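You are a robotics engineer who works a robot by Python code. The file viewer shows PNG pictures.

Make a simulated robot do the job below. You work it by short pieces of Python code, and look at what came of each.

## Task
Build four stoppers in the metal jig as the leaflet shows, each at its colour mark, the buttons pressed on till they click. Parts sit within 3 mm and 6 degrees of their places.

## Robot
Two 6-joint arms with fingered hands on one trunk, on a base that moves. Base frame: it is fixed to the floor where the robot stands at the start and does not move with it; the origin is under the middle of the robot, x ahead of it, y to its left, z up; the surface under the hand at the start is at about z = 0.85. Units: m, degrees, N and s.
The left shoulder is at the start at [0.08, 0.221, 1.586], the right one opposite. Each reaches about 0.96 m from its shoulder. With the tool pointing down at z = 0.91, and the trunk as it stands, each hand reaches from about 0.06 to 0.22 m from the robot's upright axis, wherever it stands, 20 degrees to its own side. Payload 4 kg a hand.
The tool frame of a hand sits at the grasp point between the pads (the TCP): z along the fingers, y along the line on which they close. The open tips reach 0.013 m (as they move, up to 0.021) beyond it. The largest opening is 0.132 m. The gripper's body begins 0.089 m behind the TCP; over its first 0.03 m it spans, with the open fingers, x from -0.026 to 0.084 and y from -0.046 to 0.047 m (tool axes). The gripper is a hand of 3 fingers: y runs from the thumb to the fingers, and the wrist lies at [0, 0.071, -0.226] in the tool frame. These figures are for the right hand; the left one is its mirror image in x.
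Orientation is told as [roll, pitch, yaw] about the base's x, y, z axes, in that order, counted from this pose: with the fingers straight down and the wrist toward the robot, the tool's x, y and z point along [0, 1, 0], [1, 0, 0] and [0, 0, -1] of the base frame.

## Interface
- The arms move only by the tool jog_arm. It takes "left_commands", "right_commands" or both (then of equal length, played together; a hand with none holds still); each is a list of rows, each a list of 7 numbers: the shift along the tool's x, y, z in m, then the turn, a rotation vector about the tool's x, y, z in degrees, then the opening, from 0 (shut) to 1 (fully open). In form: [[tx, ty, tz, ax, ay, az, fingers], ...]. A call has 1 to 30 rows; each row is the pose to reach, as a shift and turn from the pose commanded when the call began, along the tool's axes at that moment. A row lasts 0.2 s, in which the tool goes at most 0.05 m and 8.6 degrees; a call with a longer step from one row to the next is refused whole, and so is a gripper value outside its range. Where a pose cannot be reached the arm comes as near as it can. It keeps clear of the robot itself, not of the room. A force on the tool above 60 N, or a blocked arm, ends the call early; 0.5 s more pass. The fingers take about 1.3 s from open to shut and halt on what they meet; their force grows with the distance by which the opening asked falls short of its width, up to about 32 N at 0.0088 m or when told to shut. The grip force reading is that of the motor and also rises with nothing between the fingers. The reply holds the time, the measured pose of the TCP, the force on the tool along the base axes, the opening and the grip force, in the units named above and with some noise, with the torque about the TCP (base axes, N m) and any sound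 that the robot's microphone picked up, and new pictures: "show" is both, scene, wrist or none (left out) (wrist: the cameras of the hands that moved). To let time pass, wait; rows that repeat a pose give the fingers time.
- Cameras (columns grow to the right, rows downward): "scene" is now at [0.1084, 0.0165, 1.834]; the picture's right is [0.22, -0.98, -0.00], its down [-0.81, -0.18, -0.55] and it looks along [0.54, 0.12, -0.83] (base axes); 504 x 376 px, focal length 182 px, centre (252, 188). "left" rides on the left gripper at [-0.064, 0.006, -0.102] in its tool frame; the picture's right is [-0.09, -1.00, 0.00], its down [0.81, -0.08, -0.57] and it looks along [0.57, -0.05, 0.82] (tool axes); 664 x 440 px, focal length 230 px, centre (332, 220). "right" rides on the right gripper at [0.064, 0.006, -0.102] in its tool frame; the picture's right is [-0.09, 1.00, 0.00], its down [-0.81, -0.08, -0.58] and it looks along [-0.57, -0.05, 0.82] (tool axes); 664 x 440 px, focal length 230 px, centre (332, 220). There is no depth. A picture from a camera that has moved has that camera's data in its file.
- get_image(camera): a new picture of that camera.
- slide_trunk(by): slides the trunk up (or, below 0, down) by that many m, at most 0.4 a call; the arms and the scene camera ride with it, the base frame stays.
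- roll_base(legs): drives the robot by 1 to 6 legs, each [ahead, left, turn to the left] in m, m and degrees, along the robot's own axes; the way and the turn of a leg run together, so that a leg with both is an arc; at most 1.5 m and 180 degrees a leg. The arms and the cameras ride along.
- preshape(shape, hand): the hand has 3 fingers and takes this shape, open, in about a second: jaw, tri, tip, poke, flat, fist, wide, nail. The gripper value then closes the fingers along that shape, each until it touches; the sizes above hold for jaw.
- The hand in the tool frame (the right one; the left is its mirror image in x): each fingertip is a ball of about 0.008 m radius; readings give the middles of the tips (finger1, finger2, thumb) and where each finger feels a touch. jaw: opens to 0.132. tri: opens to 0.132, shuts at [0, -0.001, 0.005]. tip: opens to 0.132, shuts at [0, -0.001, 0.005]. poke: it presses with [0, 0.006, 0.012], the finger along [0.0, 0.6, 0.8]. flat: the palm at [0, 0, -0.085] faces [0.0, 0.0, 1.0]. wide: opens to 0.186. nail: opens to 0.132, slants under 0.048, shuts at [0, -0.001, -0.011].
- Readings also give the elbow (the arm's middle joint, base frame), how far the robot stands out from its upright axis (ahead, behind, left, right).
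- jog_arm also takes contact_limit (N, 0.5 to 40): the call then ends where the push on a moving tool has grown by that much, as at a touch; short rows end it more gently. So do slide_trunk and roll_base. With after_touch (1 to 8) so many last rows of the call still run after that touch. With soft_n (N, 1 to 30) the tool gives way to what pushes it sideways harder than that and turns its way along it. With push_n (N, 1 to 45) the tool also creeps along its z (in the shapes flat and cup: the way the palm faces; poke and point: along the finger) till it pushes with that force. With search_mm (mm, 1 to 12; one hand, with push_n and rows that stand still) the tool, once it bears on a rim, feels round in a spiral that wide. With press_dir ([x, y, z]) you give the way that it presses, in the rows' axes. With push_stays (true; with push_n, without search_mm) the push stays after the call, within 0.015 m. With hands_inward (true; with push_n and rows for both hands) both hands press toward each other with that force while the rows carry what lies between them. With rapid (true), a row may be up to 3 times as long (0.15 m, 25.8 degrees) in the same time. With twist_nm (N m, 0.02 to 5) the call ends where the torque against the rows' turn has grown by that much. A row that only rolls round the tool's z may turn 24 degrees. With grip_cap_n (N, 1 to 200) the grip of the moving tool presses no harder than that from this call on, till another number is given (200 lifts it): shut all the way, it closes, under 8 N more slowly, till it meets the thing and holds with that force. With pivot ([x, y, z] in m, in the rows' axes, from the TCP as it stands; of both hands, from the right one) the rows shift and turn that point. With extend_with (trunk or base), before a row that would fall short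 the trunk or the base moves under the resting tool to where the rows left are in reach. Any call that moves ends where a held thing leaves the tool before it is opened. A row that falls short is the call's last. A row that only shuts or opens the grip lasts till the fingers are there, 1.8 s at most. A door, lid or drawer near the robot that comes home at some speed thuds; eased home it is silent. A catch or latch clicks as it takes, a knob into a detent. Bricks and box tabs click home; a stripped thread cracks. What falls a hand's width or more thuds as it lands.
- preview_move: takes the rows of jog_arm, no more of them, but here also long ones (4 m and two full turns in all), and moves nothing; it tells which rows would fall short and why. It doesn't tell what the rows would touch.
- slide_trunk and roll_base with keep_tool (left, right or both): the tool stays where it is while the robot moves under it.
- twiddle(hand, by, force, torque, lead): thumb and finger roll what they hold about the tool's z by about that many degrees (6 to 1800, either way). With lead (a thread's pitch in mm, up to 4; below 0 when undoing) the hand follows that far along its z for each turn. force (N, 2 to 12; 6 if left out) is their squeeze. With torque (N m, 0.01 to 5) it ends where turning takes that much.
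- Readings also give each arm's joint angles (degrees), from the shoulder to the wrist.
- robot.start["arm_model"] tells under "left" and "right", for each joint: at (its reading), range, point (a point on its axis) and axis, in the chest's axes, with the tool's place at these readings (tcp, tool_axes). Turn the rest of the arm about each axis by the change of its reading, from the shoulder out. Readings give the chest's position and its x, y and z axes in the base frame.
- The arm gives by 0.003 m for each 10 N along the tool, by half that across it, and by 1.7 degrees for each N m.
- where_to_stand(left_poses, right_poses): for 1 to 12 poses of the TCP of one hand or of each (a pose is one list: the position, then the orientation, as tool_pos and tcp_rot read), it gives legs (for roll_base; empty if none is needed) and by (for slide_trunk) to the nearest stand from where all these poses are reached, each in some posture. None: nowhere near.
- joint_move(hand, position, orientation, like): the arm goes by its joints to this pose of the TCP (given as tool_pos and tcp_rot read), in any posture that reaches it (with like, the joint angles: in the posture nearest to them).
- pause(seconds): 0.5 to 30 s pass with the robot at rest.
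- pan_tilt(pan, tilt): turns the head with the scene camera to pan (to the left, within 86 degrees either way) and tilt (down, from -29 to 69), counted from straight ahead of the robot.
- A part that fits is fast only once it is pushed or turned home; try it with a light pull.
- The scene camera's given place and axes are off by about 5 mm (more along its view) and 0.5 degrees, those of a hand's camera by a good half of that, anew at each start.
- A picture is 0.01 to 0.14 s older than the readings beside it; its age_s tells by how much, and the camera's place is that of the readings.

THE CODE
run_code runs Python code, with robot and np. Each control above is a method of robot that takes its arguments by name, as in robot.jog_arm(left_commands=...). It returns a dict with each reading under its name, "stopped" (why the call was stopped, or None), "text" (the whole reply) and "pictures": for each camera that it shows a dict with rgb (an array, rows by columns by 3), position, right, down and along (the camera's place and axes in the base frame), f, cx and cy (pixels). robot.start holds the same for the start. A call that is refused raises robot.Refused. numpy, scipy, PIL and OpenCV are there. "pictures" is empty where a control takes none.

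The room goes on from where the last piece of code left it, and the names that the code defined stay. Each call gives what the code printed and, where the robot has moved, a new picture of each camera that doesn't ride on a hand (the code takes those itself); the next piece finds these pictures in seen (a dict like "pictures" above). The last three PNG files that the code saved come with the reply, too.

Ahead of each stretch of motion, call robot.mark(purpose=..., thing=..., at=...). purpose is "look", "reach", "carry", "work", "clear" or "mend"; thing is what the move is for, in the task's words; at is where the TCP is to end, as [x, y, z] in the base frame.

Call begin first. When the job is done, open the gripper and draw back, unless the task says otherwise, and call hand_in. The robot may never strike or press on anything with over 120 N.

Request:
begin()

```text
The code runs in /workdir/runs/start0.
time_s: 0.0
left_tool_pos: [0.7279, 0.2206, 1.0906]
left_tcp_rot: [0.0, -28.6, 0.0]
left_wrist_force: [-0.8, 0.5, 0.1]
left_wrist_torque: [-0.01, 0.01, 0.0]
left_finger_gap: 0.1319
left_grip_force: 0.1
left_shape: jaw
left_fingertips: [[-0.0124, 0.0744, 0.0047], [0.0125, 0.0739, 0.0048], [0.0004, -0.0748, 0.0048]]
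left_joint angles: [0.0, 36.5, 0.0, 62.7, 0.0, -110.4, 0.0]
left_elbow: [0.3363, 0.221, 1.3073]
right_tool_pos: [0.6741, -0.114, 1.0879]
right_tcp_rot: [0.0, 0.1, 0.0]
right_wrist_force: [1.0, 0.9, 0.0]
right_wrist_torque: [-0.04, 0.01, 0.01]
right_finger_gap: 0.1316
right_grip_force: 0.0
right_shape: jaw
right_fingertips: [[0.0114, 0.073, 0.0047], [-0.0115, 0.0737, 0.0052], [0.0001, -0.0753, 0.0035]]
right_joint angles: [-9.2, 60.9, 0.0, 15.1, 6.5, -115.3, 9.9]
right_elbow: [0.4212, -0.1629, 1.437]
trunk travel left (down, up): [-0.839, 0.001]
robot x, y, heading: [0.0007, -0.0024, -0.1]
stands out: [0.807, 0.29, 0.293, 0.303]
chest position: [0.0052, 0.0011, 1.5871]
chest axes: [[1.0, 0.0, -0.004], [0.0, 1.0, -0.0003], [0.004, 0.0003, 1.0]]
head pan, tilt: [12.6, 56.1]
at 0 s; pictures: scene
```

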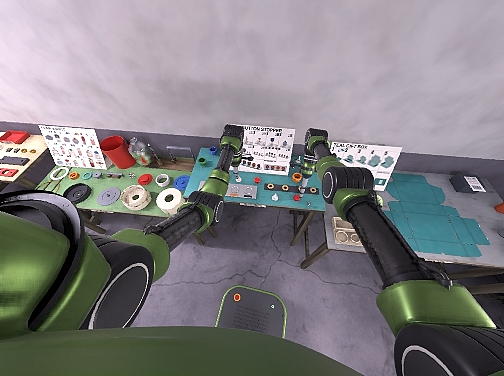

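```python
from PIL import Image
import numpy as np, json
print(robot.start.keys())
print(robot.start['text'])
print(robot.start['arm_model'])
def save(p,name,crop=None,s=1):
    im=Image.fromarray(p['rgb'])
    if crop: im=im.crop(crop)
    if s!=1: im=im.resize((int(im.width*s),int(im.height*s)),Image.LANCZOS)
    im.save(name)
P={}
for c in ['scene','left','right']:
    r=robot.get_image(camera=c)
    P[c]=r['pictures'][c]
    print(c,{k:v for k,v in P[c].items() if k!='rgb'})
save(P['scene'],'s.png',(170,110,350,230),6)
save(P['left'],'l.png',None,2)
save(P['right'],'r.png',None,2)
```

```text
dict_keys(['stopped', 'text', 'time_s', 'left_tool_pos', 'left_tcp_rot', 'left_wrist_force', 'left_wrist_torque', 'left_finger_gap', 'left_grip_force', 'left_shape', 'left_fingertips', 'left_joint angles', 'left_elbow', 'right_tool_pos', 'right_tcp_rot', 'right_wrist_force', 'right_wrist_torque', 'right_finger_gap', 'right_grip_force', 'right_shape', 'right_fingertips', 'right_joint angles', 'right_elbow', 'trunk travel left (down, up)', 'robot x, y, heading', 'stands out', 'chest position', 'chest axes', 'head pan, tilt', 'pictures', 'arm_model'])
time_s: 0.0
left_tool_pos: [0.7279, 0.2206, 1.0906]
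left_tcp_rot: [0.0, -28.6, 0.0]
left_wrist_force: [-0.8, 0.5, 0.1]
left_wrist_torque: [-0.01, 0.01, 0.0]
left_finger_gap: 0.1319
left_grip_force: 0.1
left_shape: jaw
left_fingertips: [[-0.0124, 0.0744, 0.0047], [0.0125, 0.0739, 0.0048], [0.0004, -0.0748, 0.0048]]
left_joint angles: [0.0, 36.5, 0.0, 62.7, 0.0, -110.4, 0.0]
left_elbow: [0.3363, 0.221, 1.3073]
right_tool_pos: [0.6741, -0.114, 1.0879]
right_tcp_rot: [0.0, 0.1, 0.0]
right_wrist_force: [1.0, 0.9, 0.0]
right_wrist_torque: [-0.04, 0.01, 0.01]
right_finger_gap: 0.1316
right_grip_force: 0.0
right_shape: jaw
right_fingertips: [[0.0114, 0.073, 0.0047], [-0.0115, 0.0737, 0.0052], [0.0001, -0.0753, 0.0035]]
right_joint angles: [-9.2, 60.9, 0.0, 15.1, 6.5, -115.3, 9.9]
right_elbow: [0.4212, -0.1629, 1.437]
trunk travel left (down, up): [-0.839, 0.001]
robot x, y, heading: [0.0007, -0.0024, -0.1]
stands out: [0.807, 0.29, 0.293, 0.303]
chest position: [0.0052, 0.0011, 1.5871]
chest axes: [[1.0, 0.0, -0.004], [0.0, 1.0, -0.0003], [0.004, 0.0003, 1.0]]
head pan, tilt: [12.6, 56.1]
{'left': {'at': [0.0, 36.54, 0.0, 62.7, 0.0, -110.43, 0.0], 'range': [[-107.0, 107.0], [-66.0, 124.0], [0.0, 0.0], [2.0, 147.0], [-164.0, 164.0], [-115.0, 115.0], [-172.0, 172.0]], 'point': [[0.0733, 0.2203, 0.1041], [0.0737, 0.2203, 0.0005], [0.1411, 0.2203, -0.0896], [0.3286, 0.2204, -0.2772], [0.4428, 0.2204, -0.2966], [0.6722, 0.2204, -0.2583], [0.6589, 0.2204, -0.327]], 'axis': [[-0.004, -0.0003, 1.0], [0.0, -1.0, -0.0003], [0.0, 0.0, 0.0], [0.0, -1.0, -0.0003], [-0.9864, 0.0001, -0.1646], [0.0, -1.0, -0.0003], [0.1901, -0.0003, 0.9818]], 'slides': [False, False, False, False, False, False, False], 'tcp': [0.7199, 0.2205, -0.4899], 'tool_axes': [[0.0001, 1.0, 0.0003], [0.8742, -0.0002, 0.4855], [0.4855, 0.0003, -0.8742]]}, 'right': {'at': [-9.21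, 60.86, 0.0, 15.1, 6.51, -115.34, 9.89], 'range': [[-107.0, 107.0], [-66.0, 124.0], [0.0, 0.0], [2.0, 147.0], [-164.0, 164.0], [-115.0, 115.0], [-172.0, 172.0]], 'point': [[0.0733, -0.2214, 0.104], [0.0737, -0.2213, 0.0004], [0.1709, -0.2056, -0.054], [0.4159, -0.1659, -0.1477], [0.5118, -0.1504, -0.2107], [0.7348, -0.1142, -0.2662], [0.6901, -0.1142, -0.3201]], 'axis': [[0.004, 0.0003, -1.0], [0.16, -0.9871, 0.0003], [0.0, 0.0, 0.0], [0.16, -0.9871, 0.0003], [0.9586, 0.1553, -0.2387], [0.1323, -0.9851, -0.1098], [-0.6382, 0.0001, -0.7699]], 'slides': [False, False, False, False, False, False, False], 'tcp': [0.6654, -0.1142, -0.4922], 'tool_axes': [[-0.0001, 1.0, 0.0002], [1.0, 0.0001, 0.0059], [0.0059, 0.0002, -1.0]]}}
scene {'position': array([0.1084, 0.0165, 1.834 ]), 'right': array([ 2.186e-01, -9.758e-01, -5.000e-04]), 'down': array([-0.8123, -0.1817, -0.5543]), 'along': array([ 0.5407,  0.1216, -0.8323]), 'f': 182.2, 'cx': 252.0, 'cy': 188.0, 'age_s': 0.041}
left {'position': array([0.6861, 0.1569, 1.1823]), 'right': array([-0.8741, -0.0933, -0.4768]), 'down': array([-0.342 ,  0.8149,  0.4677]), 'along': array([ 0.3449,  0.572 , -0.7442]), 'f': 230.2, 'cx': 332.0, 'cy': 220.0, 'age_s': 0.044}
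right {'position': array([ 0.6783, -0.0492,  1.1906]), 'right': array([ 0.9957, -0.0929, -0.0017]), 'down': array([-0.0749, -0.8143,  0.5756]), 'along': array([-0.0549, -0.573 , -0.8177]), 'f': 230.2, 'cx': 332.0, 'cy': 220.0, 'age_s': 0.056}
at 0 s; pictures: s.png, l.png, r.png
```

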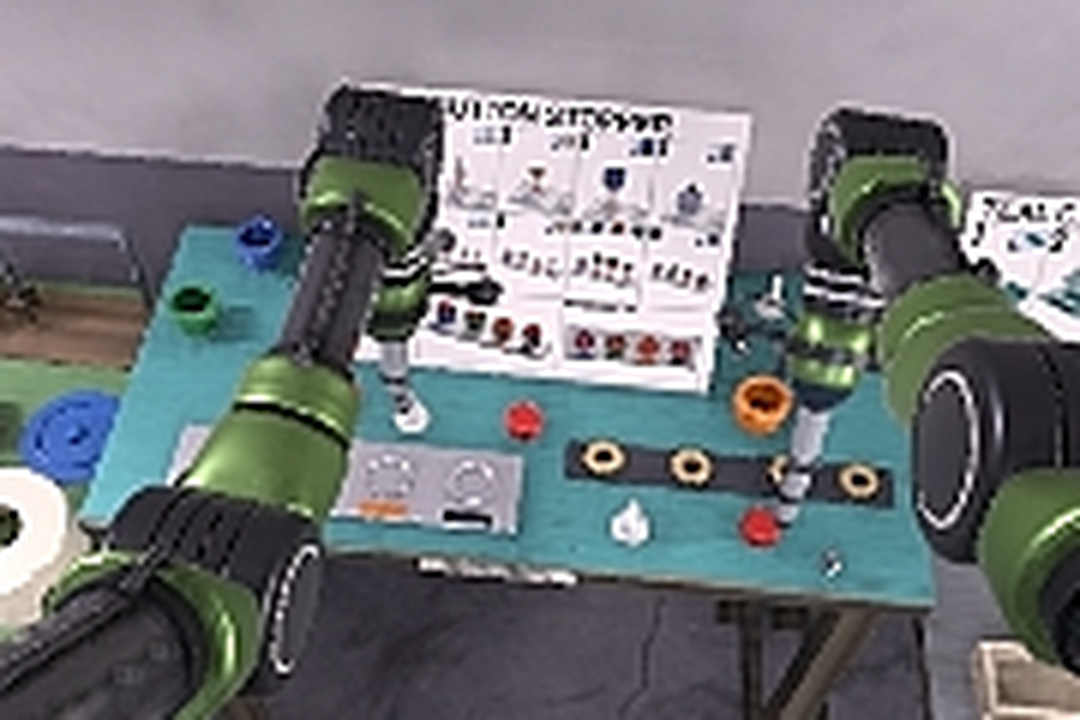

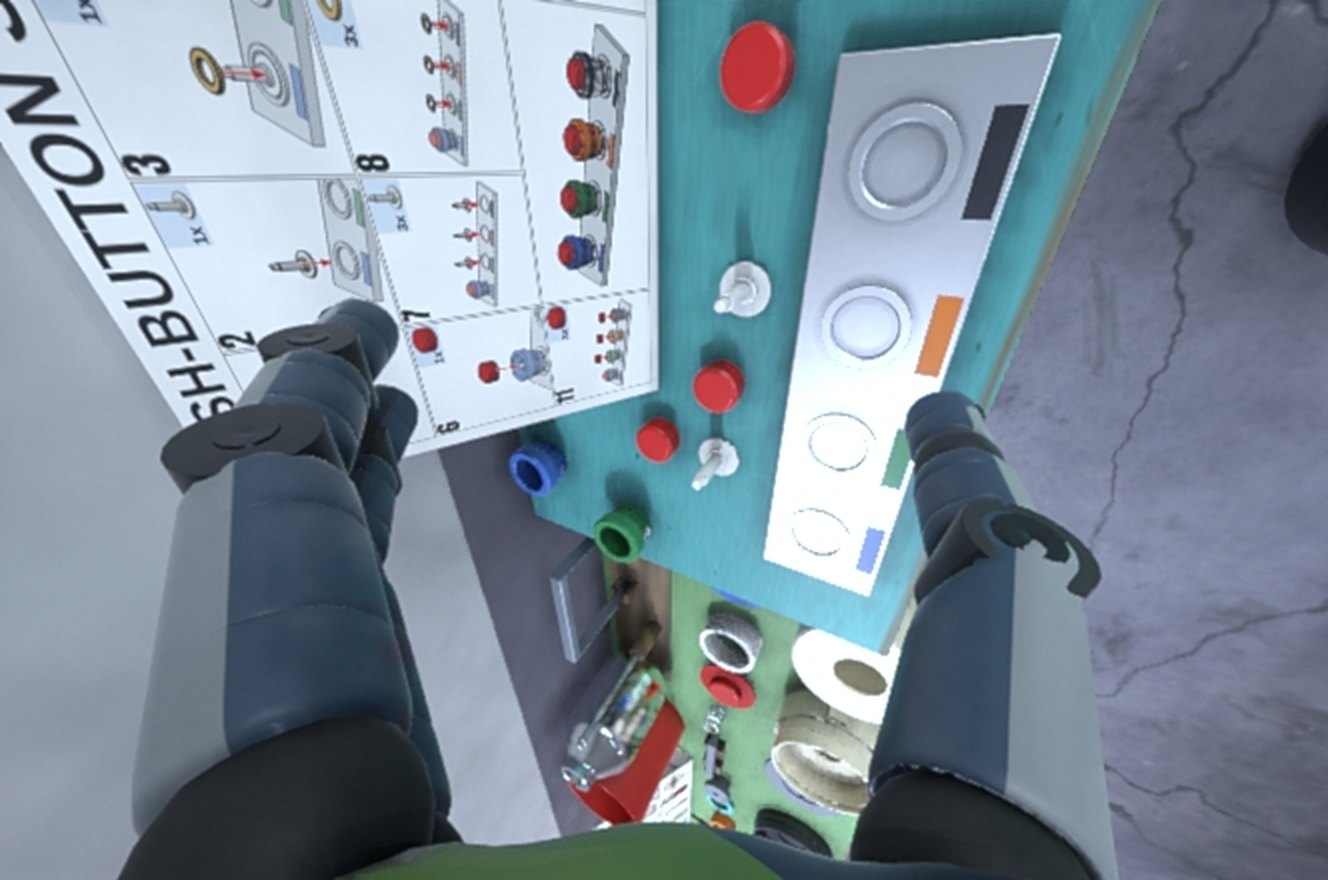

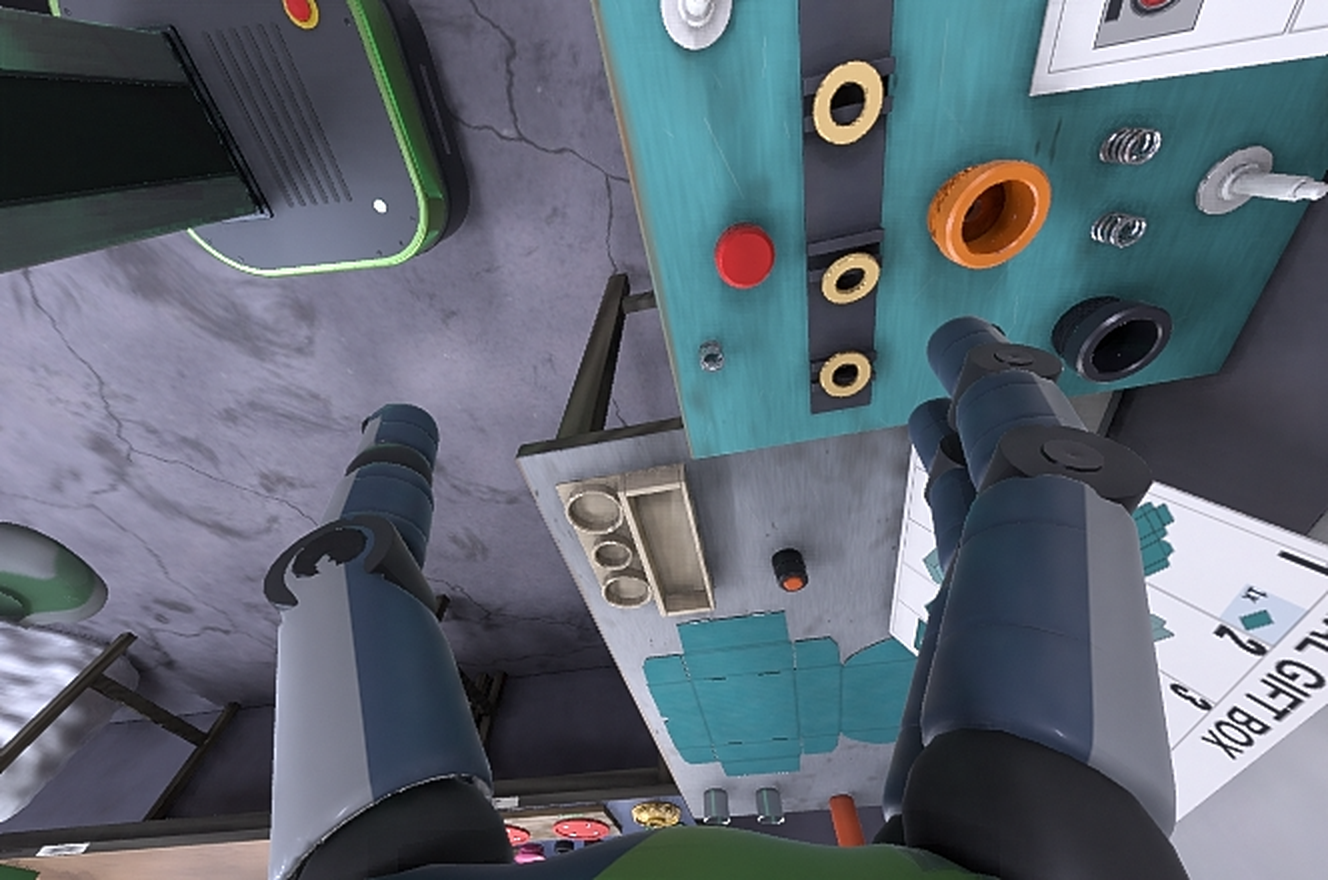

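```python
import cv2
def avg(c,n=8):
    a=[];
    for i in range(n):
        p=robot.get_image(camera=c)['pictures'][c]; a.append(p['rgb'].astype(float))
    p=dict(p); p['rgb']=np.clip(np.mean(a,0),0,255).astype(np.uint8); return p
for c in ['scene','left','right']: P[c]=avg(c,6)
P0=dict(P)
im=Image.fromarray(P['left']['rgb']).crop((0,0,340,240)).rotate(-90,expand=True)
im.resize((im.width*4,im.height*4),Image.BICUBIC).save('l.png')
save(P['scene'],'s.png',(225,118,305,182),14)
print(robot.get_image(camera='scene')['text'])
```

```text
taken
at 0 s; pictures: l.png, s.png
```

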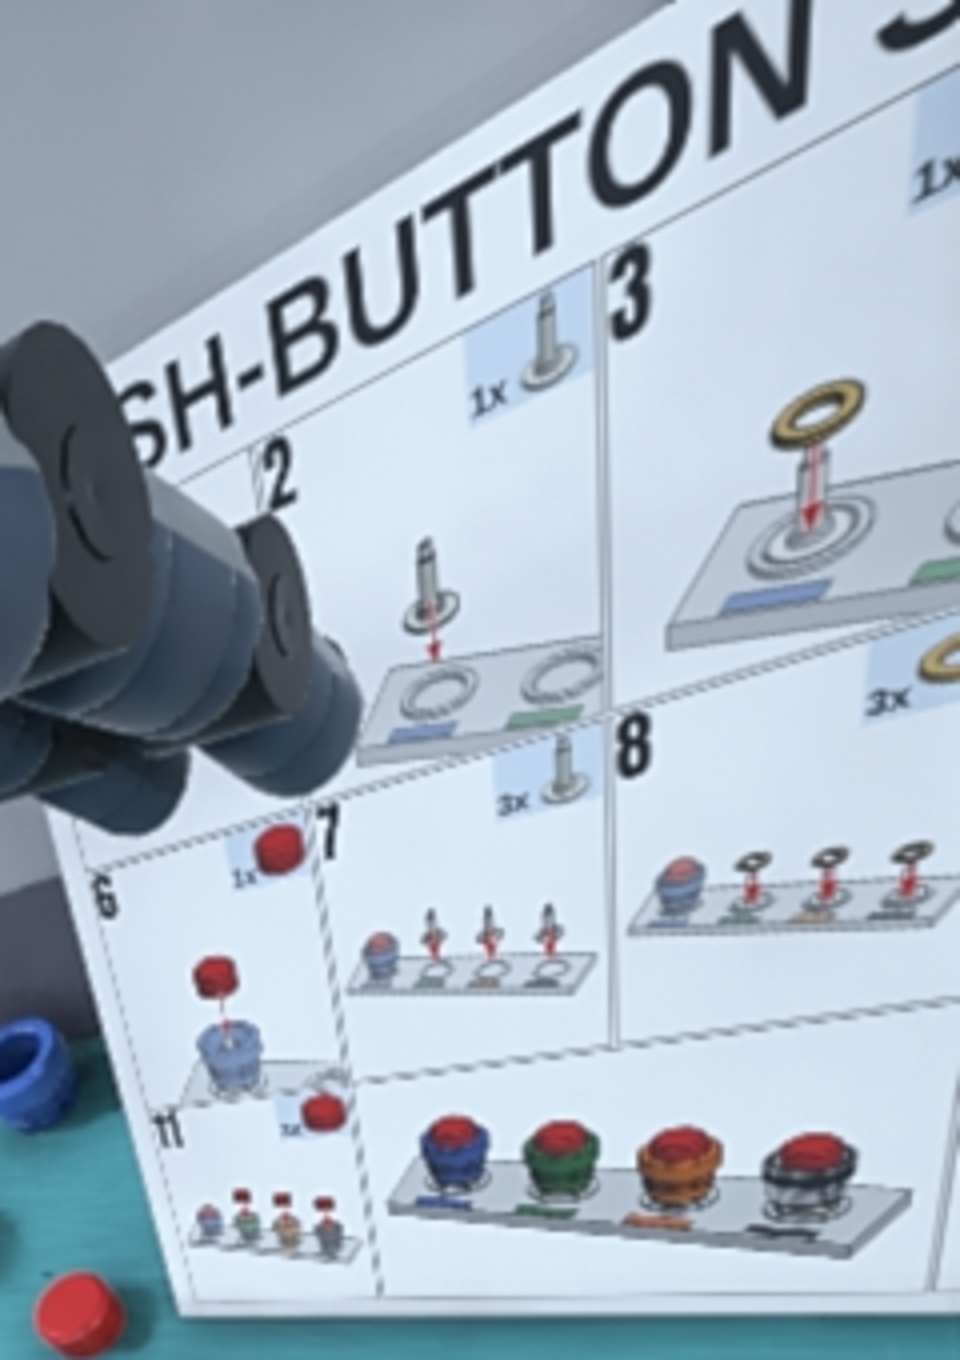

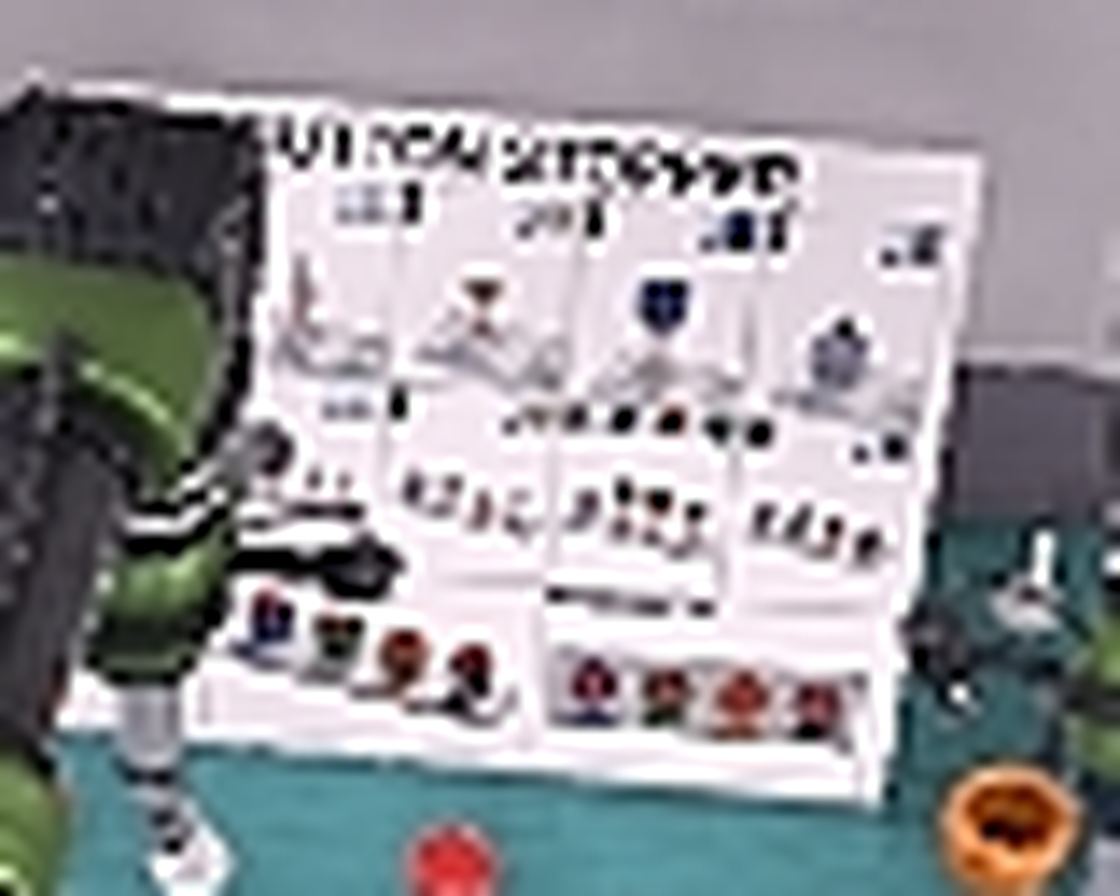

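```python
from PIL import ImageDraw
def ray(p,u,v):
    d=p['along']+p['right']*(u-p['cx'])/p['f']+p['down']*(v-p['cy'])/p['f']
    return d/np.linalg.norm(d)
def onz(p,u,v,z):
    d=ray(p,u,v); return p['position']+d*(z-p['position'][2])/d[2]
def proj(p,X):
    X=np.asarray(X,float)-p['position']
    zz=X@p['along']
    return np.stack([p['cx']+p['f']*(X@p['right'])/zz,p['cy']+p['f']*(X@p['down'])/zz],-1)
def ortho(p,z,x0,x1,y0,y1,res,name=None,grid=0.05):
    # picture: up = +x, right = -y
    xs=np.arange(x1,x0,-res); ys=np.arange(y1,y0,-res)
    XX,YY=np.meshgrid(xs,ys,indexing='ij')
    X=np.stack([XX,YY,np.full_like(XX,z)],-1)
    uv=proj(p,X).astype(np.float32)-0.5
    bad=((X-p['position'])@p['along'])<0.01
    uv[bad]=-100
    im=Image.fromarray(cv2.remap(p['rgb'],uv[...,0],uv[...,1],cv2.INTER_CUBIC))
    d=ImageDraw.Draw(im)
    if grid:
        for x in np.arange(np.ceil(x0/grid)*grid,x1,grid):
            r=(x1-x)/res; d.line([(0,r),(12,r)],fill=(255,255,0)); d.text((14,r-5),'%.3f'%x,fill=(255,255,0))
            for y in np.arange(np.ceil(y0/grid)*grid,y1,grid):
                c=(y1-y)/res; d.line([(c-3,r),(c+3,r)],fill=(255,255,0)); d.line([(c,r-3),(c,r+3)],fill=(255,255,0))
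        for y in np.arange(np.ceil(y0/grid)*grid,y1,grid):
            c=(y1-y)/res; d.text((c-15,2),'%.3f'%y,fill=(255,255,0))
    if name: im.save(name)
    return im
for c,n in [('scene','s.png'),('left','l.png'),('right','r.png')]:
    ortho(P[c],0.85,0.55,1.15,-0.45,0.65,0.0008,n)
```

```text
at 0 s; pictures: s.png, l.png, r.png
```

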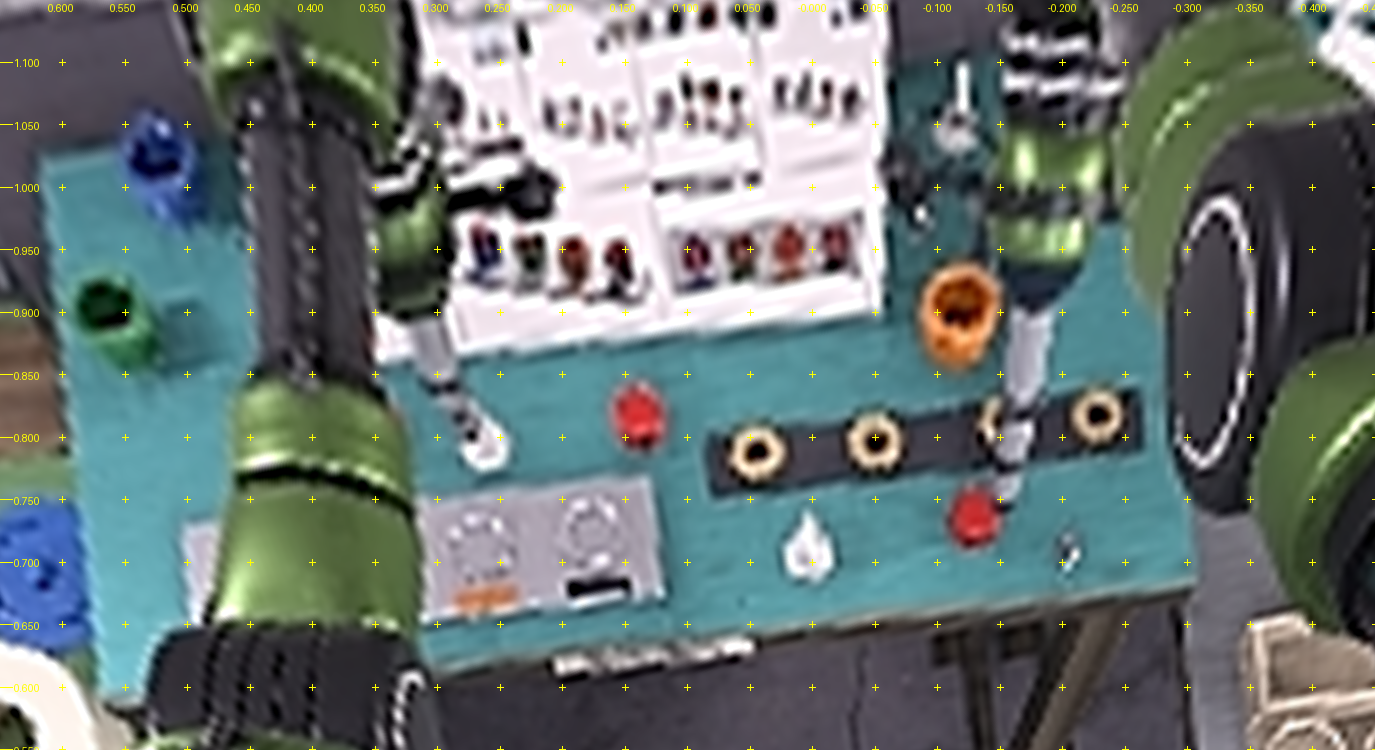

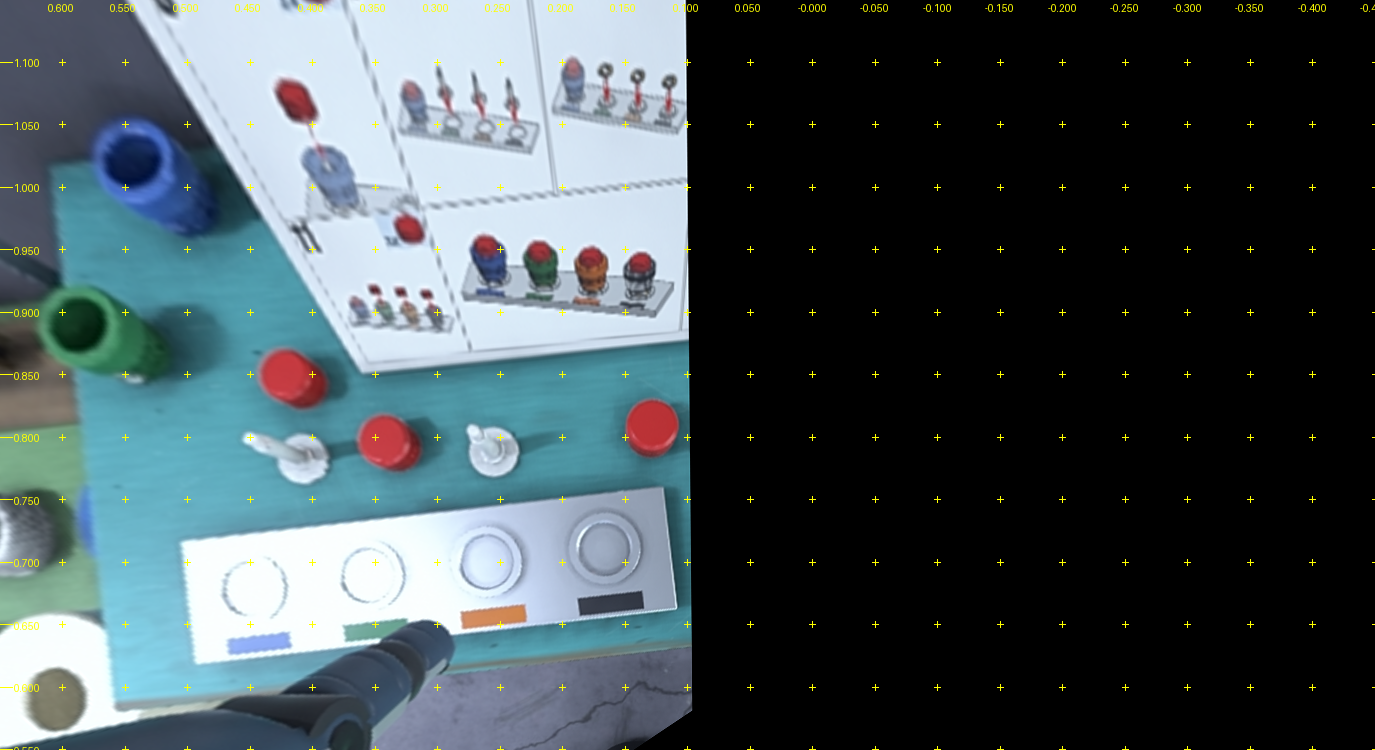

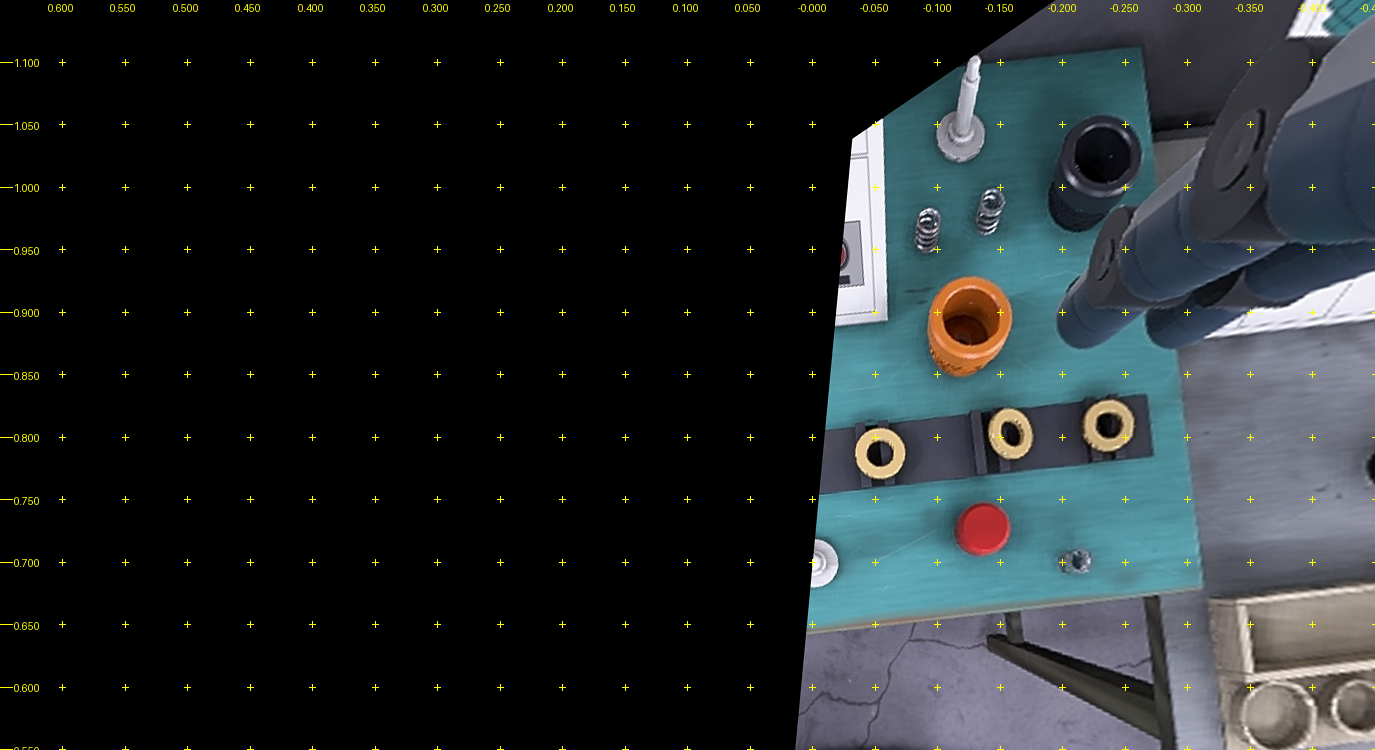

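```python
save(P['left'],'l.png',(240,190,400,300),8)
save(P['right'],'r.png',(330,10,664,230),4)
save(P['scene'],'s.png',(185,135,245,205),14)
```

```text
at 0 s; pictures: l.png, r.png, s.png
```

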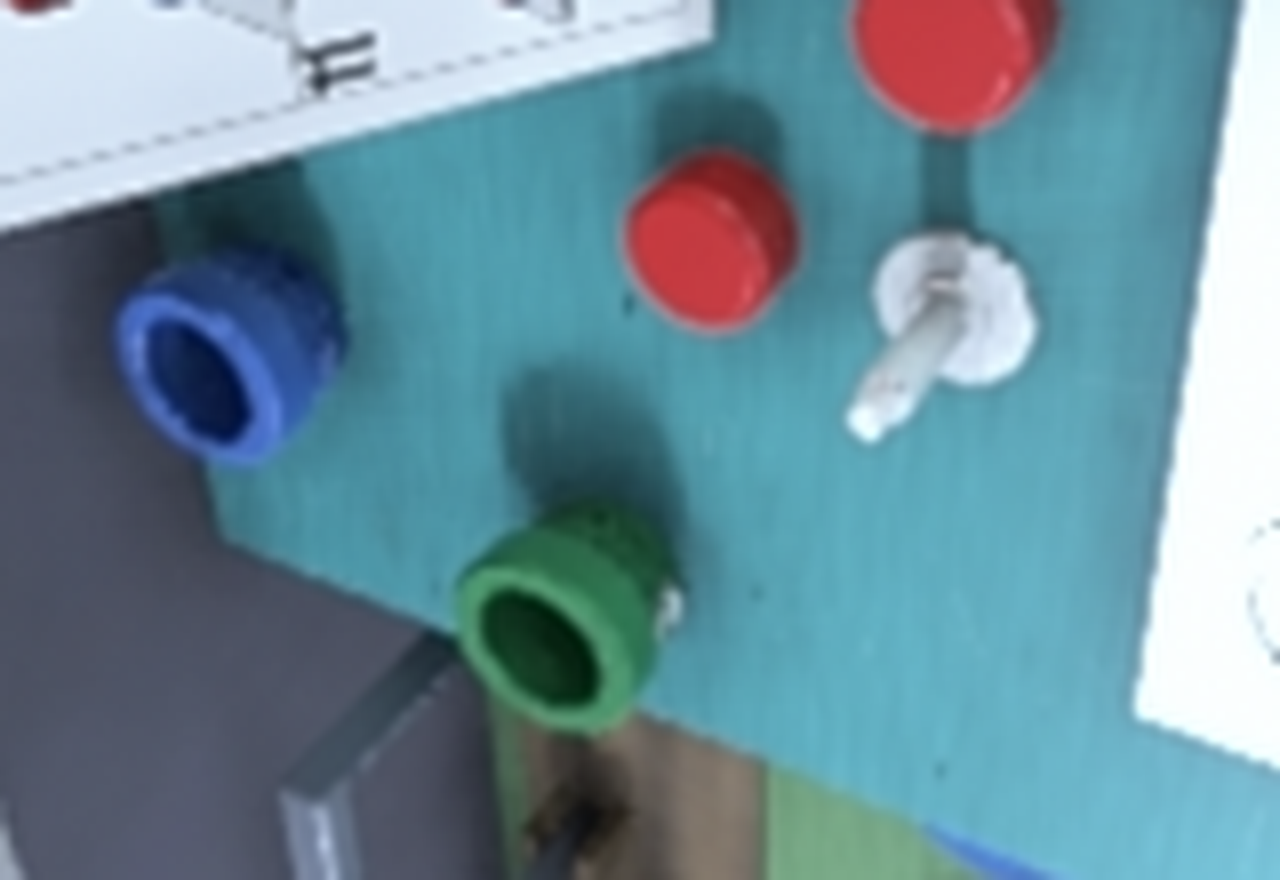

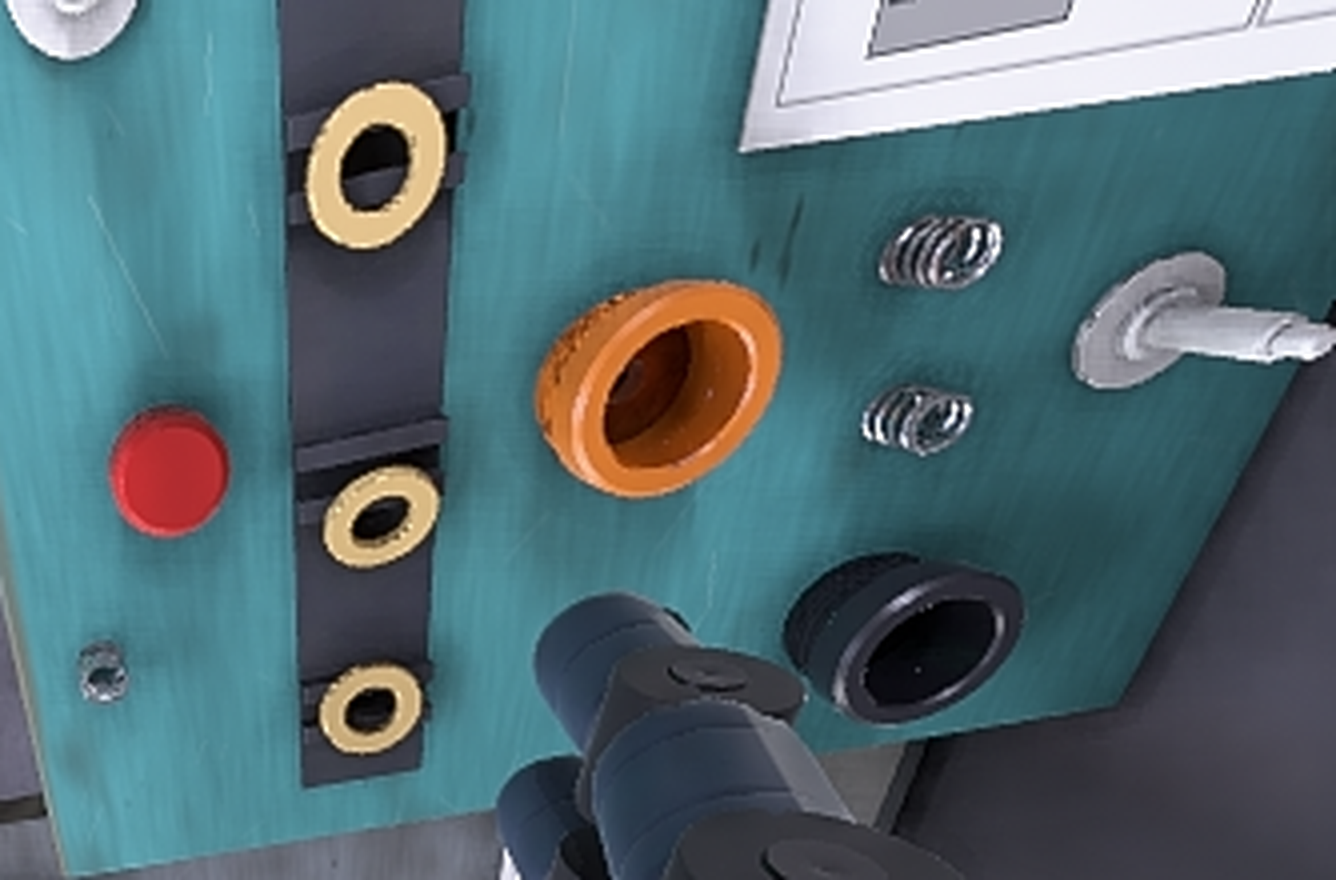

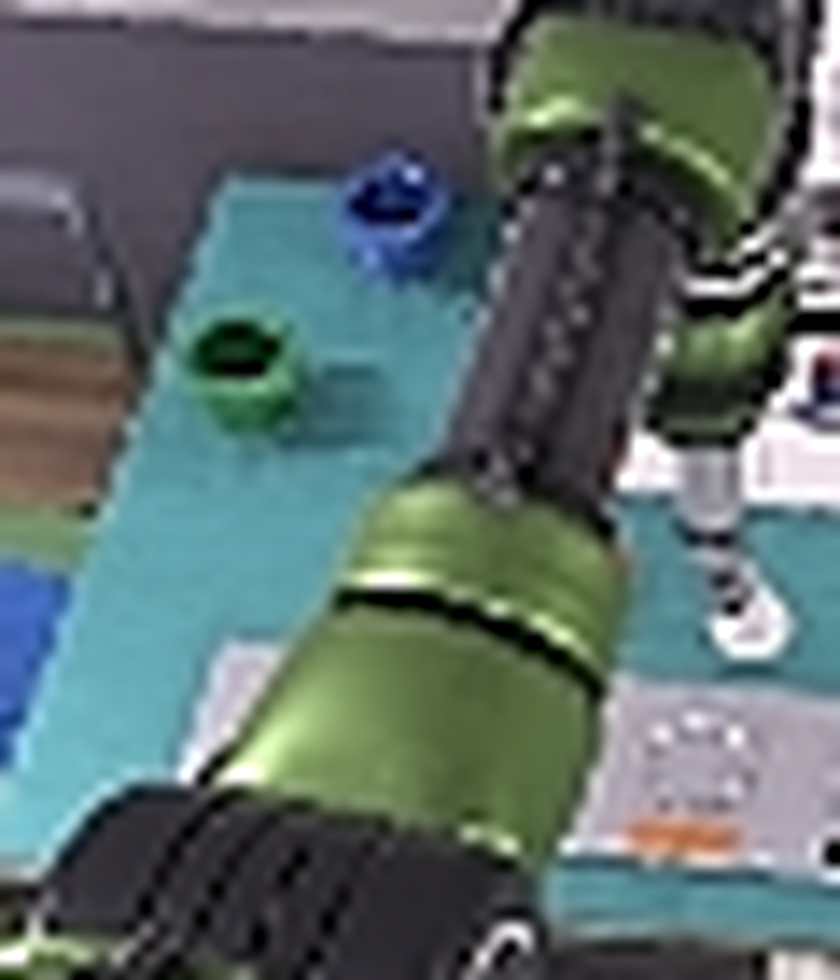

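```python
from scipy.spatial.transform import Rotation as Rot
from scipy.optimize import least_squares
R0=np.array([[0,1,0],[1,0,0],[0,0,-1.]]).T
def rpy2R(r): return Rot.from_euler('xyz',r,degrees=True).as_matrix()@R0
def R2rpy(R): return Rot.from_matrix(R@R0.T).as_euler('xyz',degrees=True)
AM=robot.start['arm_model']
def fk(h,q,full=False):
    m=AM[h]; R=np.eye(3); t=np.zeros(3); pts=[]
    for i in range(7):
        a=np.array(m['axis'][i]); p=np.array(m['point'][i])
        pts.append(R@p+t)
        if np.linalg.norm(a)<0.5: continue
        Ri=Rot.from_rotvec(a/np.linalg.norm(a)*np.radians(q[i]-m['at'][i])).as_matrix()
        t=R@(p-Ri@p)+t; R=R@Ri
    pos=R@np.array(m['tcp'])+t; RR=R@np.array(m['tool_axes']).T
    return (pos,RR,pts) if full else (pos,RR)
IDX=[0,1,3,4,5,6]
def ik(h,pos,R,q0):
    rg=np.array(AM[h]['range'])[IDX]
    def f(x):
        q=np.zeros(7); q[IDX]=x
        p,RR=fk(h,q)
        return np.r_[(p-pos)*1000,Rot.from_matrix(RR@R.T).as_rotvec()*200]
    x0=np.clip(np.array(q0,float)[IDX],rg[:,0]+.01,rg[:,1]-.01)
    s=least_squares(f,x0,bounds=(rg[:,0],rg[:,1]),max_nfev=60)
    q=np.zeros(7); q[IDX]=s.x
    return q,np.linalg.norm(s.fun)
for h in AM:
    for q in [[0,0,0,0,0,0,0],[0,0,0,90,0,0,0]]:
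        p,R,pts=fk(h,q,True); print(h,q,p.round(3),R.round(2).tolist(),np.round(pts,3).tolist())
# leaflet plane
def tri(obs):
    A=np.zeros((3,3));b=np.zeros(3)
    for p,u,v in obs:
        d=ray(p,u,v); M=np.eye(3)-np.outer(d,d); A+=M; b+=M@p['position']
    X=np.linalg.solve(A,b)
    return X,[np.round(proj(p,X)-[u,v],1).tolist() for p,u,v in obs]
# washer in step 3
print(tri([(P['left'],104,35.5),(P['scene'],225+483/14,118+290/14)]))
print(onz(P['left'],329,195,.85),onz(P['right'],515,47.5,.85))
```

```text
left [0, 0, 0, 0, 0, 0, 0] [ 0.168  0.221 -0.934] [[0.0, 0.76, 0.65], [1.0, -0.0, 0.0], [0.0, 0.65, -0.76]] [[0.073, 0.22, 0.104], [0.074, 0.22, 0.0], [0.074, 0.22, -0.112], [0.113, 0.22, -0.374], [0.076, 0.22, -0.484], [0.077, 0.221, -0.717], [0.077, 0.221, -0.787]]
left [0, 0, 0, 90, 0, 0, 0] [ 0.673  0.22  -0.319] [[-0.0, -0.65, 0.76], [1.0, -0.0, -0.0], [0.0, 0.76, 0.65]] [[0.073, 0.22, 0.104], [0.074, 0.22, 0.0], [0.074, 0.22, -0.112], [0.113, 0.22, -0.374], [0.223, 0.22, -0.412], [0.455, 0.22, -0.411], [0.525, 0.22, -0.411]]
right [0, 0, 0, 0, 0, 0, 0] [ 0.168 -0.221 -0.935] [[0.0, 0.76, 0.65], [1.0, -0.0, 0.0], [0.0, 0.65, -0.76]] [[0.073, -0.221, 0.104], [0.074, -0.221, 0.0], [0.074, -0.221, -0.112], [0.113, -0.221, -0.374], [0.076, -0.221, -0.484], [0.077, -0.221, -0.717], [0.077, -0.221, -0.787]]
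right [0, 0, 0, 90, 0, 0, 0] [ 0.673 -0.221 -0.319] [[0.0, -0.65, 0.76], [1.0, -0.0, -0.0], [0.0, 0.76, 0.65]] [[0.073, -0.221, 0.104], [0.074, -0.221, 0.0], [0.074, -0.221, -0.112], [0.113, -0.221, -0.374], [0.223, -0.221, -0.412], [0.455, -0.221, -0.411], [0.525, -0.221, -0.411]]
(array([0.98814137, 0.16254064, 1.052141  ]), [[-0.2, 4.7], [0.5, 0.3]])
[0.85184704 0.36110342 0.85      ] [ 0.89424861 -0.05918542  0.85      ]
at 0 s; pictures: none, as the robot has not moved
```

```python
def ikm(h,pos,R,q0=None):
    seeds=[q0] if q0 is not None else []
    for j7 in [0,-90,90,-150,150]:
        seeds.append([0,40,0,50,0,-80,j7])
    best=None
    for s in seeds:
        q,e=ik(h,pos,R,s)
        if e<0.5 and abs(q[4])<100: return q,e
        if best is None or e<best[1]: best=(q,e)
    return best
def margin(h,q):
    rg=np.array(AM[h]['range'])[IDX]; x=q[IDX]
    return np.min(np.minimum(x-rg[:,0],rg[:,1]-x))
import time
t=time.time()
for dz in [-0.45,-0.35,-0.28]:
  print('z rel chest',dz)
  for yaw in [0,45,90,135,170]:
    row=[]
    for r in [0.3,0.4,0.5,0.6,0.7,0.8]:
        q,e=ikm('right',np.array([0.073+r,-0.221,dz]),rpy2R([0,0,yaw]))
        row.append(('%4.0f'%margin('right',q)) if e<0.5 else '   -')
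    print('  yaw',yaw,row)
print(time.time()-t)
```

```text
z rel chest -0.45
  yaw 0 ['   -', '   -', '   -', '   -', '   -', '   -']
  yaw 45 ['   -', '   -', '   -', '   -', '   -', '   -']
  yaw 90 ['   -', '   -', '   1', '  10', '   -', '   -']
  yaw 135 ['  11', '  20', '  25', '  32', '  45', '   -']
  yaw 170 ['   3', '   2', '   2', '   3', '   5', '   -']
z rel chest -0.35
  yaw 0 ['   -', '   -', '   -', '   -', '   -', '   -']
  yaw 45 ['   -', '   -', '   -', '   -', '   -', '   -']
  yaw 90 ['   -', '   -', '   -', '   0', '  18', '   -']
  yaw 135 ['   1', '   5', '  11', '  20', '  33', '   -']
  yaw 170 ['   -', '   -', '   0', '   1', '   3', '   -']
z rel chest -0.28
  yaw 0 ['   -', '   -', '   -', '   -', '   -', '   -']
  yaw 45 ['   -', '   -', '   -', '   -', '   -', '   -']
  yaw 90 ['   -', '   -', '   -', '   -', '  10', '   -']
  yaw 135 ['   -', '   -', '   3', '  12', '  26', '   -']
  yaw 170 ['   -', '   -', '   -', '   0', '   2', '   -']
34.21960663795471
at 0 s; pictures: none, as the robot has not moved
```

```python
def rx(a): c,s=np.cos(a),np.sin(a); return np.array([[1,0,0],[0,c,-s],[0,s,c]])
def ry(a): c,s=np.cos(a),np.sin(a); return np.array([[c,0,s],[0,1,0],[-s,0,c]])
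def rz(a): c,s=np.cos(a),np.sin(a); return np.array([[c,-s,0],[s,c,0],[0,0,1]])
Z={}
for h in AM:
    p,R,pts=fk(h,[0]*7,True)
    S,E,W=pts[1],pts[3],pts[5]
    Z[h]=dict(S=S,E=E,W=W,R=R,wt=R.T@(W-p))
    print(h,Z[h]['wt'])
def aik(h,pos,R):
    z=Z[h]; W=pos+R@z['wt']; d=W-z['S']
    az=np.arctan2(d[1],d[0]); r=np.hypot(d[0],d[1]); 
    u=(z['E']-z['S'])[[0,2]]; w=(z['W']-z['E'])[[0,2]]
    L1=np.linalg.norm(u); L2=np.linalg.norm(w); D=np.hypot(r,d[2])
    c=(D*D-L1*L1-L2*L2)/(2*L1*L2)
    if abs(c)>1: return None
    a1=np.arctan2(u[0],-u[1]); a2=np.arctan2(w[0],-w[1])
    b=np.arccos(c); q4=b-(a2-a1)
    q2=np.arctan2(r,-d[2])-np.arctan2(L2*np.sin(b),L1+L2*np.cos(b))-a1
    Rf=rz(az)@ry(-(q2+q4))
    M=Rf.T@R@z['R'].T   # = rz(a) ry(-q6) rz(c)
    q6=-np.arccos(np.clip(M[2,2],-1,1))
    a=np.arctan2(M[1,2],M[0,2]); cc=np.arctan2(M[2,1],-M[2,0])
    if h=='left': q=[az,q2,0,q4,a,q6,cc]
    else: q=[-az,q2,0,q4,-a,q6,-cc]
    return np.degrees(q)
for h in AM:
    q=np.array([10,40,0,50,20,-80,60.]); p,R=fk(h,q); print(aik(h,p,R))
for dz in [-0.72,-0.65,-0.6,-0.55,-0.5,-0.45,-0.4]:
  print('z rel chest',dz,'  r=',np.arange(.25,.81,.05).round(2))
  for yaw in [0,30,60,75,90,105,120,135,150,165]:
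    row=[]
    for r in np.arange(.25,.81,.05):
        q=aik('right',np.array([0.073+r,-0.221,dz]),rpy2R([0,0,yaw]))
        row.append('   -' if q is None or margin('right',q)<0 else '%4.0f'%margin('right',q))
    print('  yaw %4d'%yaw,''.join(row))
```

```text
left [-3.529000e-05  7.074248e-02 -2.256231e-01]
right [ 3.54849803e-05  7.07341439e-02 -2.25589916e-01]
[  9.98929715  40.0019647    0.          49.99280964  20.24661123
 -79.87916357  59.89368155]
[  9.97397829  39.99407466   0.          50.00332888  20.26008077
 -79.91064896  59.90939956]
z rel chest -0.72   r= [0.25 0.3  0.35 0.4  0.45 0.5  0.55 0.6  0.65 0.7  0.75 0.8 ]
  yaw    0    -   -   1   5  17   -   -   -   -   -   -   -
  yaw   30    2   3   4   8  16   -   -   -   -   -   -   -
  yaw   60   11  12  14  17  22   -   -   -   -   -   -   -
  yaw   75   18  19  21  23  27  18   -   -   -   -   -   -
  yaw   90   26  27  29  31  34  33   -   -   -   -   -   -
  yaw  105   36  37  38  39  42  42   -   -   -   -   -   -
  yaw  120   45  47  48  49  51  49  24   -   -   -   -   -
  yaw  135   43  50  57  59  61  53  35   -   -   -   -   -
  yaw  150   41  48  45  44  44  45  41   -   -   -   -   -
  yaw  165   27  24  22  21  21  22  24   -   -   -   -   -
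z rel chest -0.65   r= [0.25 0.3  0.35 0.4  0.45 0.5  0.55 0.6  0.65 0.7  0.75 0.8 ]
  yaw    0    -   -   -   -   -   5   -   -   -   -   -   -
  yaw   30    -   -   -   -   -   7   -   -   -   -   -   -
  yaw   60    1   2   3   5   8  14   -   -   -   -   -   -
  yaw   75    9   9  11  12  15  19  28   -   -   -   -   -
  yaw   90   17  18  19  21  23  27  33   -   -   -   -   -
  yaw  105   27  28  29  30  32  35  40   -   -   -   -   -
  yaw  120   38  38  39  40  41  44  48  31   -   -   -   -
  yaw  135   37  41  48  49  51  53  56  40   -   -   -   -
  yaw  150   35  40  38  37  36  36  38  41   -   -   -   -
  yaw  165   21  19  17  16  16  16  16  18  17   -   -   -
z rel chest -0.6   r= [0.25 0.3  0.35 0.4  0.45 0.5  0.55 0.6  0.65 0.7  0.75 0.8 ]
  yaw    0    -   -   -   -   -   -   -   -   -   -   -   -
  yaw   30    -   -   -   -   -   -   8   -   -   -   -   -
  yaw   60    -   -   -   -   1   5  12   -   -   -   -   -
  yaw   75    2   3   4   6   8  12  17   -   -   -   -   -
  yaw   90   11  12  13  14  16  20  24  30   -   -   -   -
  yaw  105   21  21  22  23  25  28  32  38   -   -   -   -
  yaw  120   29  32  32  33  35  37  40  46   -   -   -   -
  yaw  135   27  33  39  42  44  46  49  52  31   -   -   -
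  yaw  150   26  31  34  32  32  32  33  35  39   -   -   -
  yaw  165   18  16  14  13  13  13  13  15  17   -   -   -
z rel chest -0.55   r= [0.25 0.3  0.35 0.4  0.45 0.5  0.55 0.6  0.65 0.7  0.75 0.8 ]
  yaw    0    -   -   -   -   -   -   -   -   -   -   -   -
  yaw   30    -   -   -   -   -   -   -   -   -   -   -   -
  yaw   60    -   -   -   -   -   -   3  14   -   -   -   -
  yaw   75    -   -   -   -   2   5  10  17   -   -   -   -
  yaw   90    5   5   6   8  10  13  17  23   -   -   -   -
  yaw  105   15  15  16  17  19  22  25  30  27   -   -   -
  yaw  120   21  25  25  26  28  30  34  38  40   -   -   -
  yaw  135   19  25  31  35  37  39  42  46  47   -   -   -
  yaw  150   18  23  29  29  28  28  29  30  33  23   -   -
  yaw  165   16  13  12  11  11  11  11  12  13  17   -   -
z rel chest -0.5   r= [0.25 0.3  0.35 0.4  0.45 0.5  0.55 0.6  0.65 0.7  0.75 0.8 ]
  yaw    0    -   -   -   -   -   -   -   -   -   -   -   -
  yaw   30    -   -   -   -   -   -   -   -   -   -   -   -
  yaw   60    -   -   -   -   -   -   -   4   -   -   -   -
  yaw   75    -   -   -   -   -   -   3   9   -   -   -   -
  yaw   90    -   -   0   2   4   7  11  16  25   -   -   -
  yaw  105    8   8   9  11  13  16  19  24  31   -   -   -
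  yaw  120   13  18  19  20  22  24  27  31  38   -   -   -
  yaw  135   12  17  24  28  30  32  35  39  44  33   -   -
  yaw  150   10  16  22  25  25  25  26  27  29  33   -   -
  yaw  165    9  11  10   9   9   9   9  10  11  13   -   -
z rel chest -0.45   r= [0.25 0.3  0.35 0.4  0.45 0.5  0.55 0.6  0.65 0.7  0.75 0.8 ]
  yaw    0    -   -   -   -   -   -   -   -   -   -   -   -
  yaw   30    -   -   -   -   -   -   -   -   -   -   -   -
  yaw   60    -   -   -   -   -   -   -   -   -   -   -   -
  yaw   75    -   -   -   -   -   -   -   3  12   -   -   -
  yaw   90    -   -   -   -   -   2   5  10  17   -   -   -
  yaw  105    1   2   3   5   7  10  13  18  24  15   -   -
  yaw  120    7  11  12  13  15  18  21  25  31  35   -   -
  yaw  135    5  11  18  21  22  25  28  32  38  45   -   -
  yaw  150    3   9  16  22  22  22  23  24  26  29   -   -
  yaw  165    2   8   8   7   7   7   8   8   9  11  15   -
z rel chest -0.4   r= [0.25 0.3  0.35 0.4  0.45 0.5  0.55 0.6  0.65 0.7  0.75 0.8 ]
  yaw    0    -   -   -   -   -   -   -   -   -   -   -   -
  yaw   30    -   -   -   -   -   -   -   -   -   -   -   -
  yaw   60    -   -   -   -   -   -   -   -   1   -   -   -
  yaw   75    -   -   -   -   -   -   -   -   5   -   -   -
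  yaw   90    -   -   -   -   -   -   0   5  12   -   -   -
  yaw  105    -   -   -   -   1   4   8  13  18  28   -   -
  yaw  120    1   3   4   6   9  12  15  20  25  33   -   -
  yaw  135    -   5  12  13  15  18  22  26  32  39   -   -
  yaw  150    -   3  11  18  19  19  20  21  23  26  30   -
  yaw  165    -   2   6   6   6   6   6   7   8   9  12   -
at 0 s; pictures: none, as the robot has not moved
```

```python
save(P['scene'],'s.png',(170,190,350,345),6)
ortho(P['scene'],0.0,0.2,1.3,-0.6,0.9,0.0015,'l.png',grid=0.1)
print(tri([(P['scene'],237,297),(P['right'],150,5)]),tri([(P['scene'],272.5,306),(P['right'],190,103)]))
print(robot.where_to_stand(left_poses=[[0.98,0.5,0.89,0,0,-120],[0.68,0.445,0.9,0,0,-120],[0.71,0.165,0.9,0,0,-135],[0.70,0,0.9,0,0,-150]],
   right_poses=[[1.04,-0.12,0.9,0,0,135],[0.99,-0.21,0.89,0,0,120],[0.68,0.445,0.92,0,0,170],[0.7,-0.21,0.87,0,0,100]])['text'])
```

```text
(array([0.15635706, 0.13454362, 0.2737285 ]), [[0.9, 0.5], [-1.0, -3.3]]) (array([ 0.1596488 , -0.1273284 ,  0.27849238]), [[0.8, 0.2], [-0.7, -1.8]])
legs: [[0.525, 0.15, 0.0], [0.0, 0.0, 15.0]]
by: -0.1
at 0 s; pictures: scene, s.png, l.png
```

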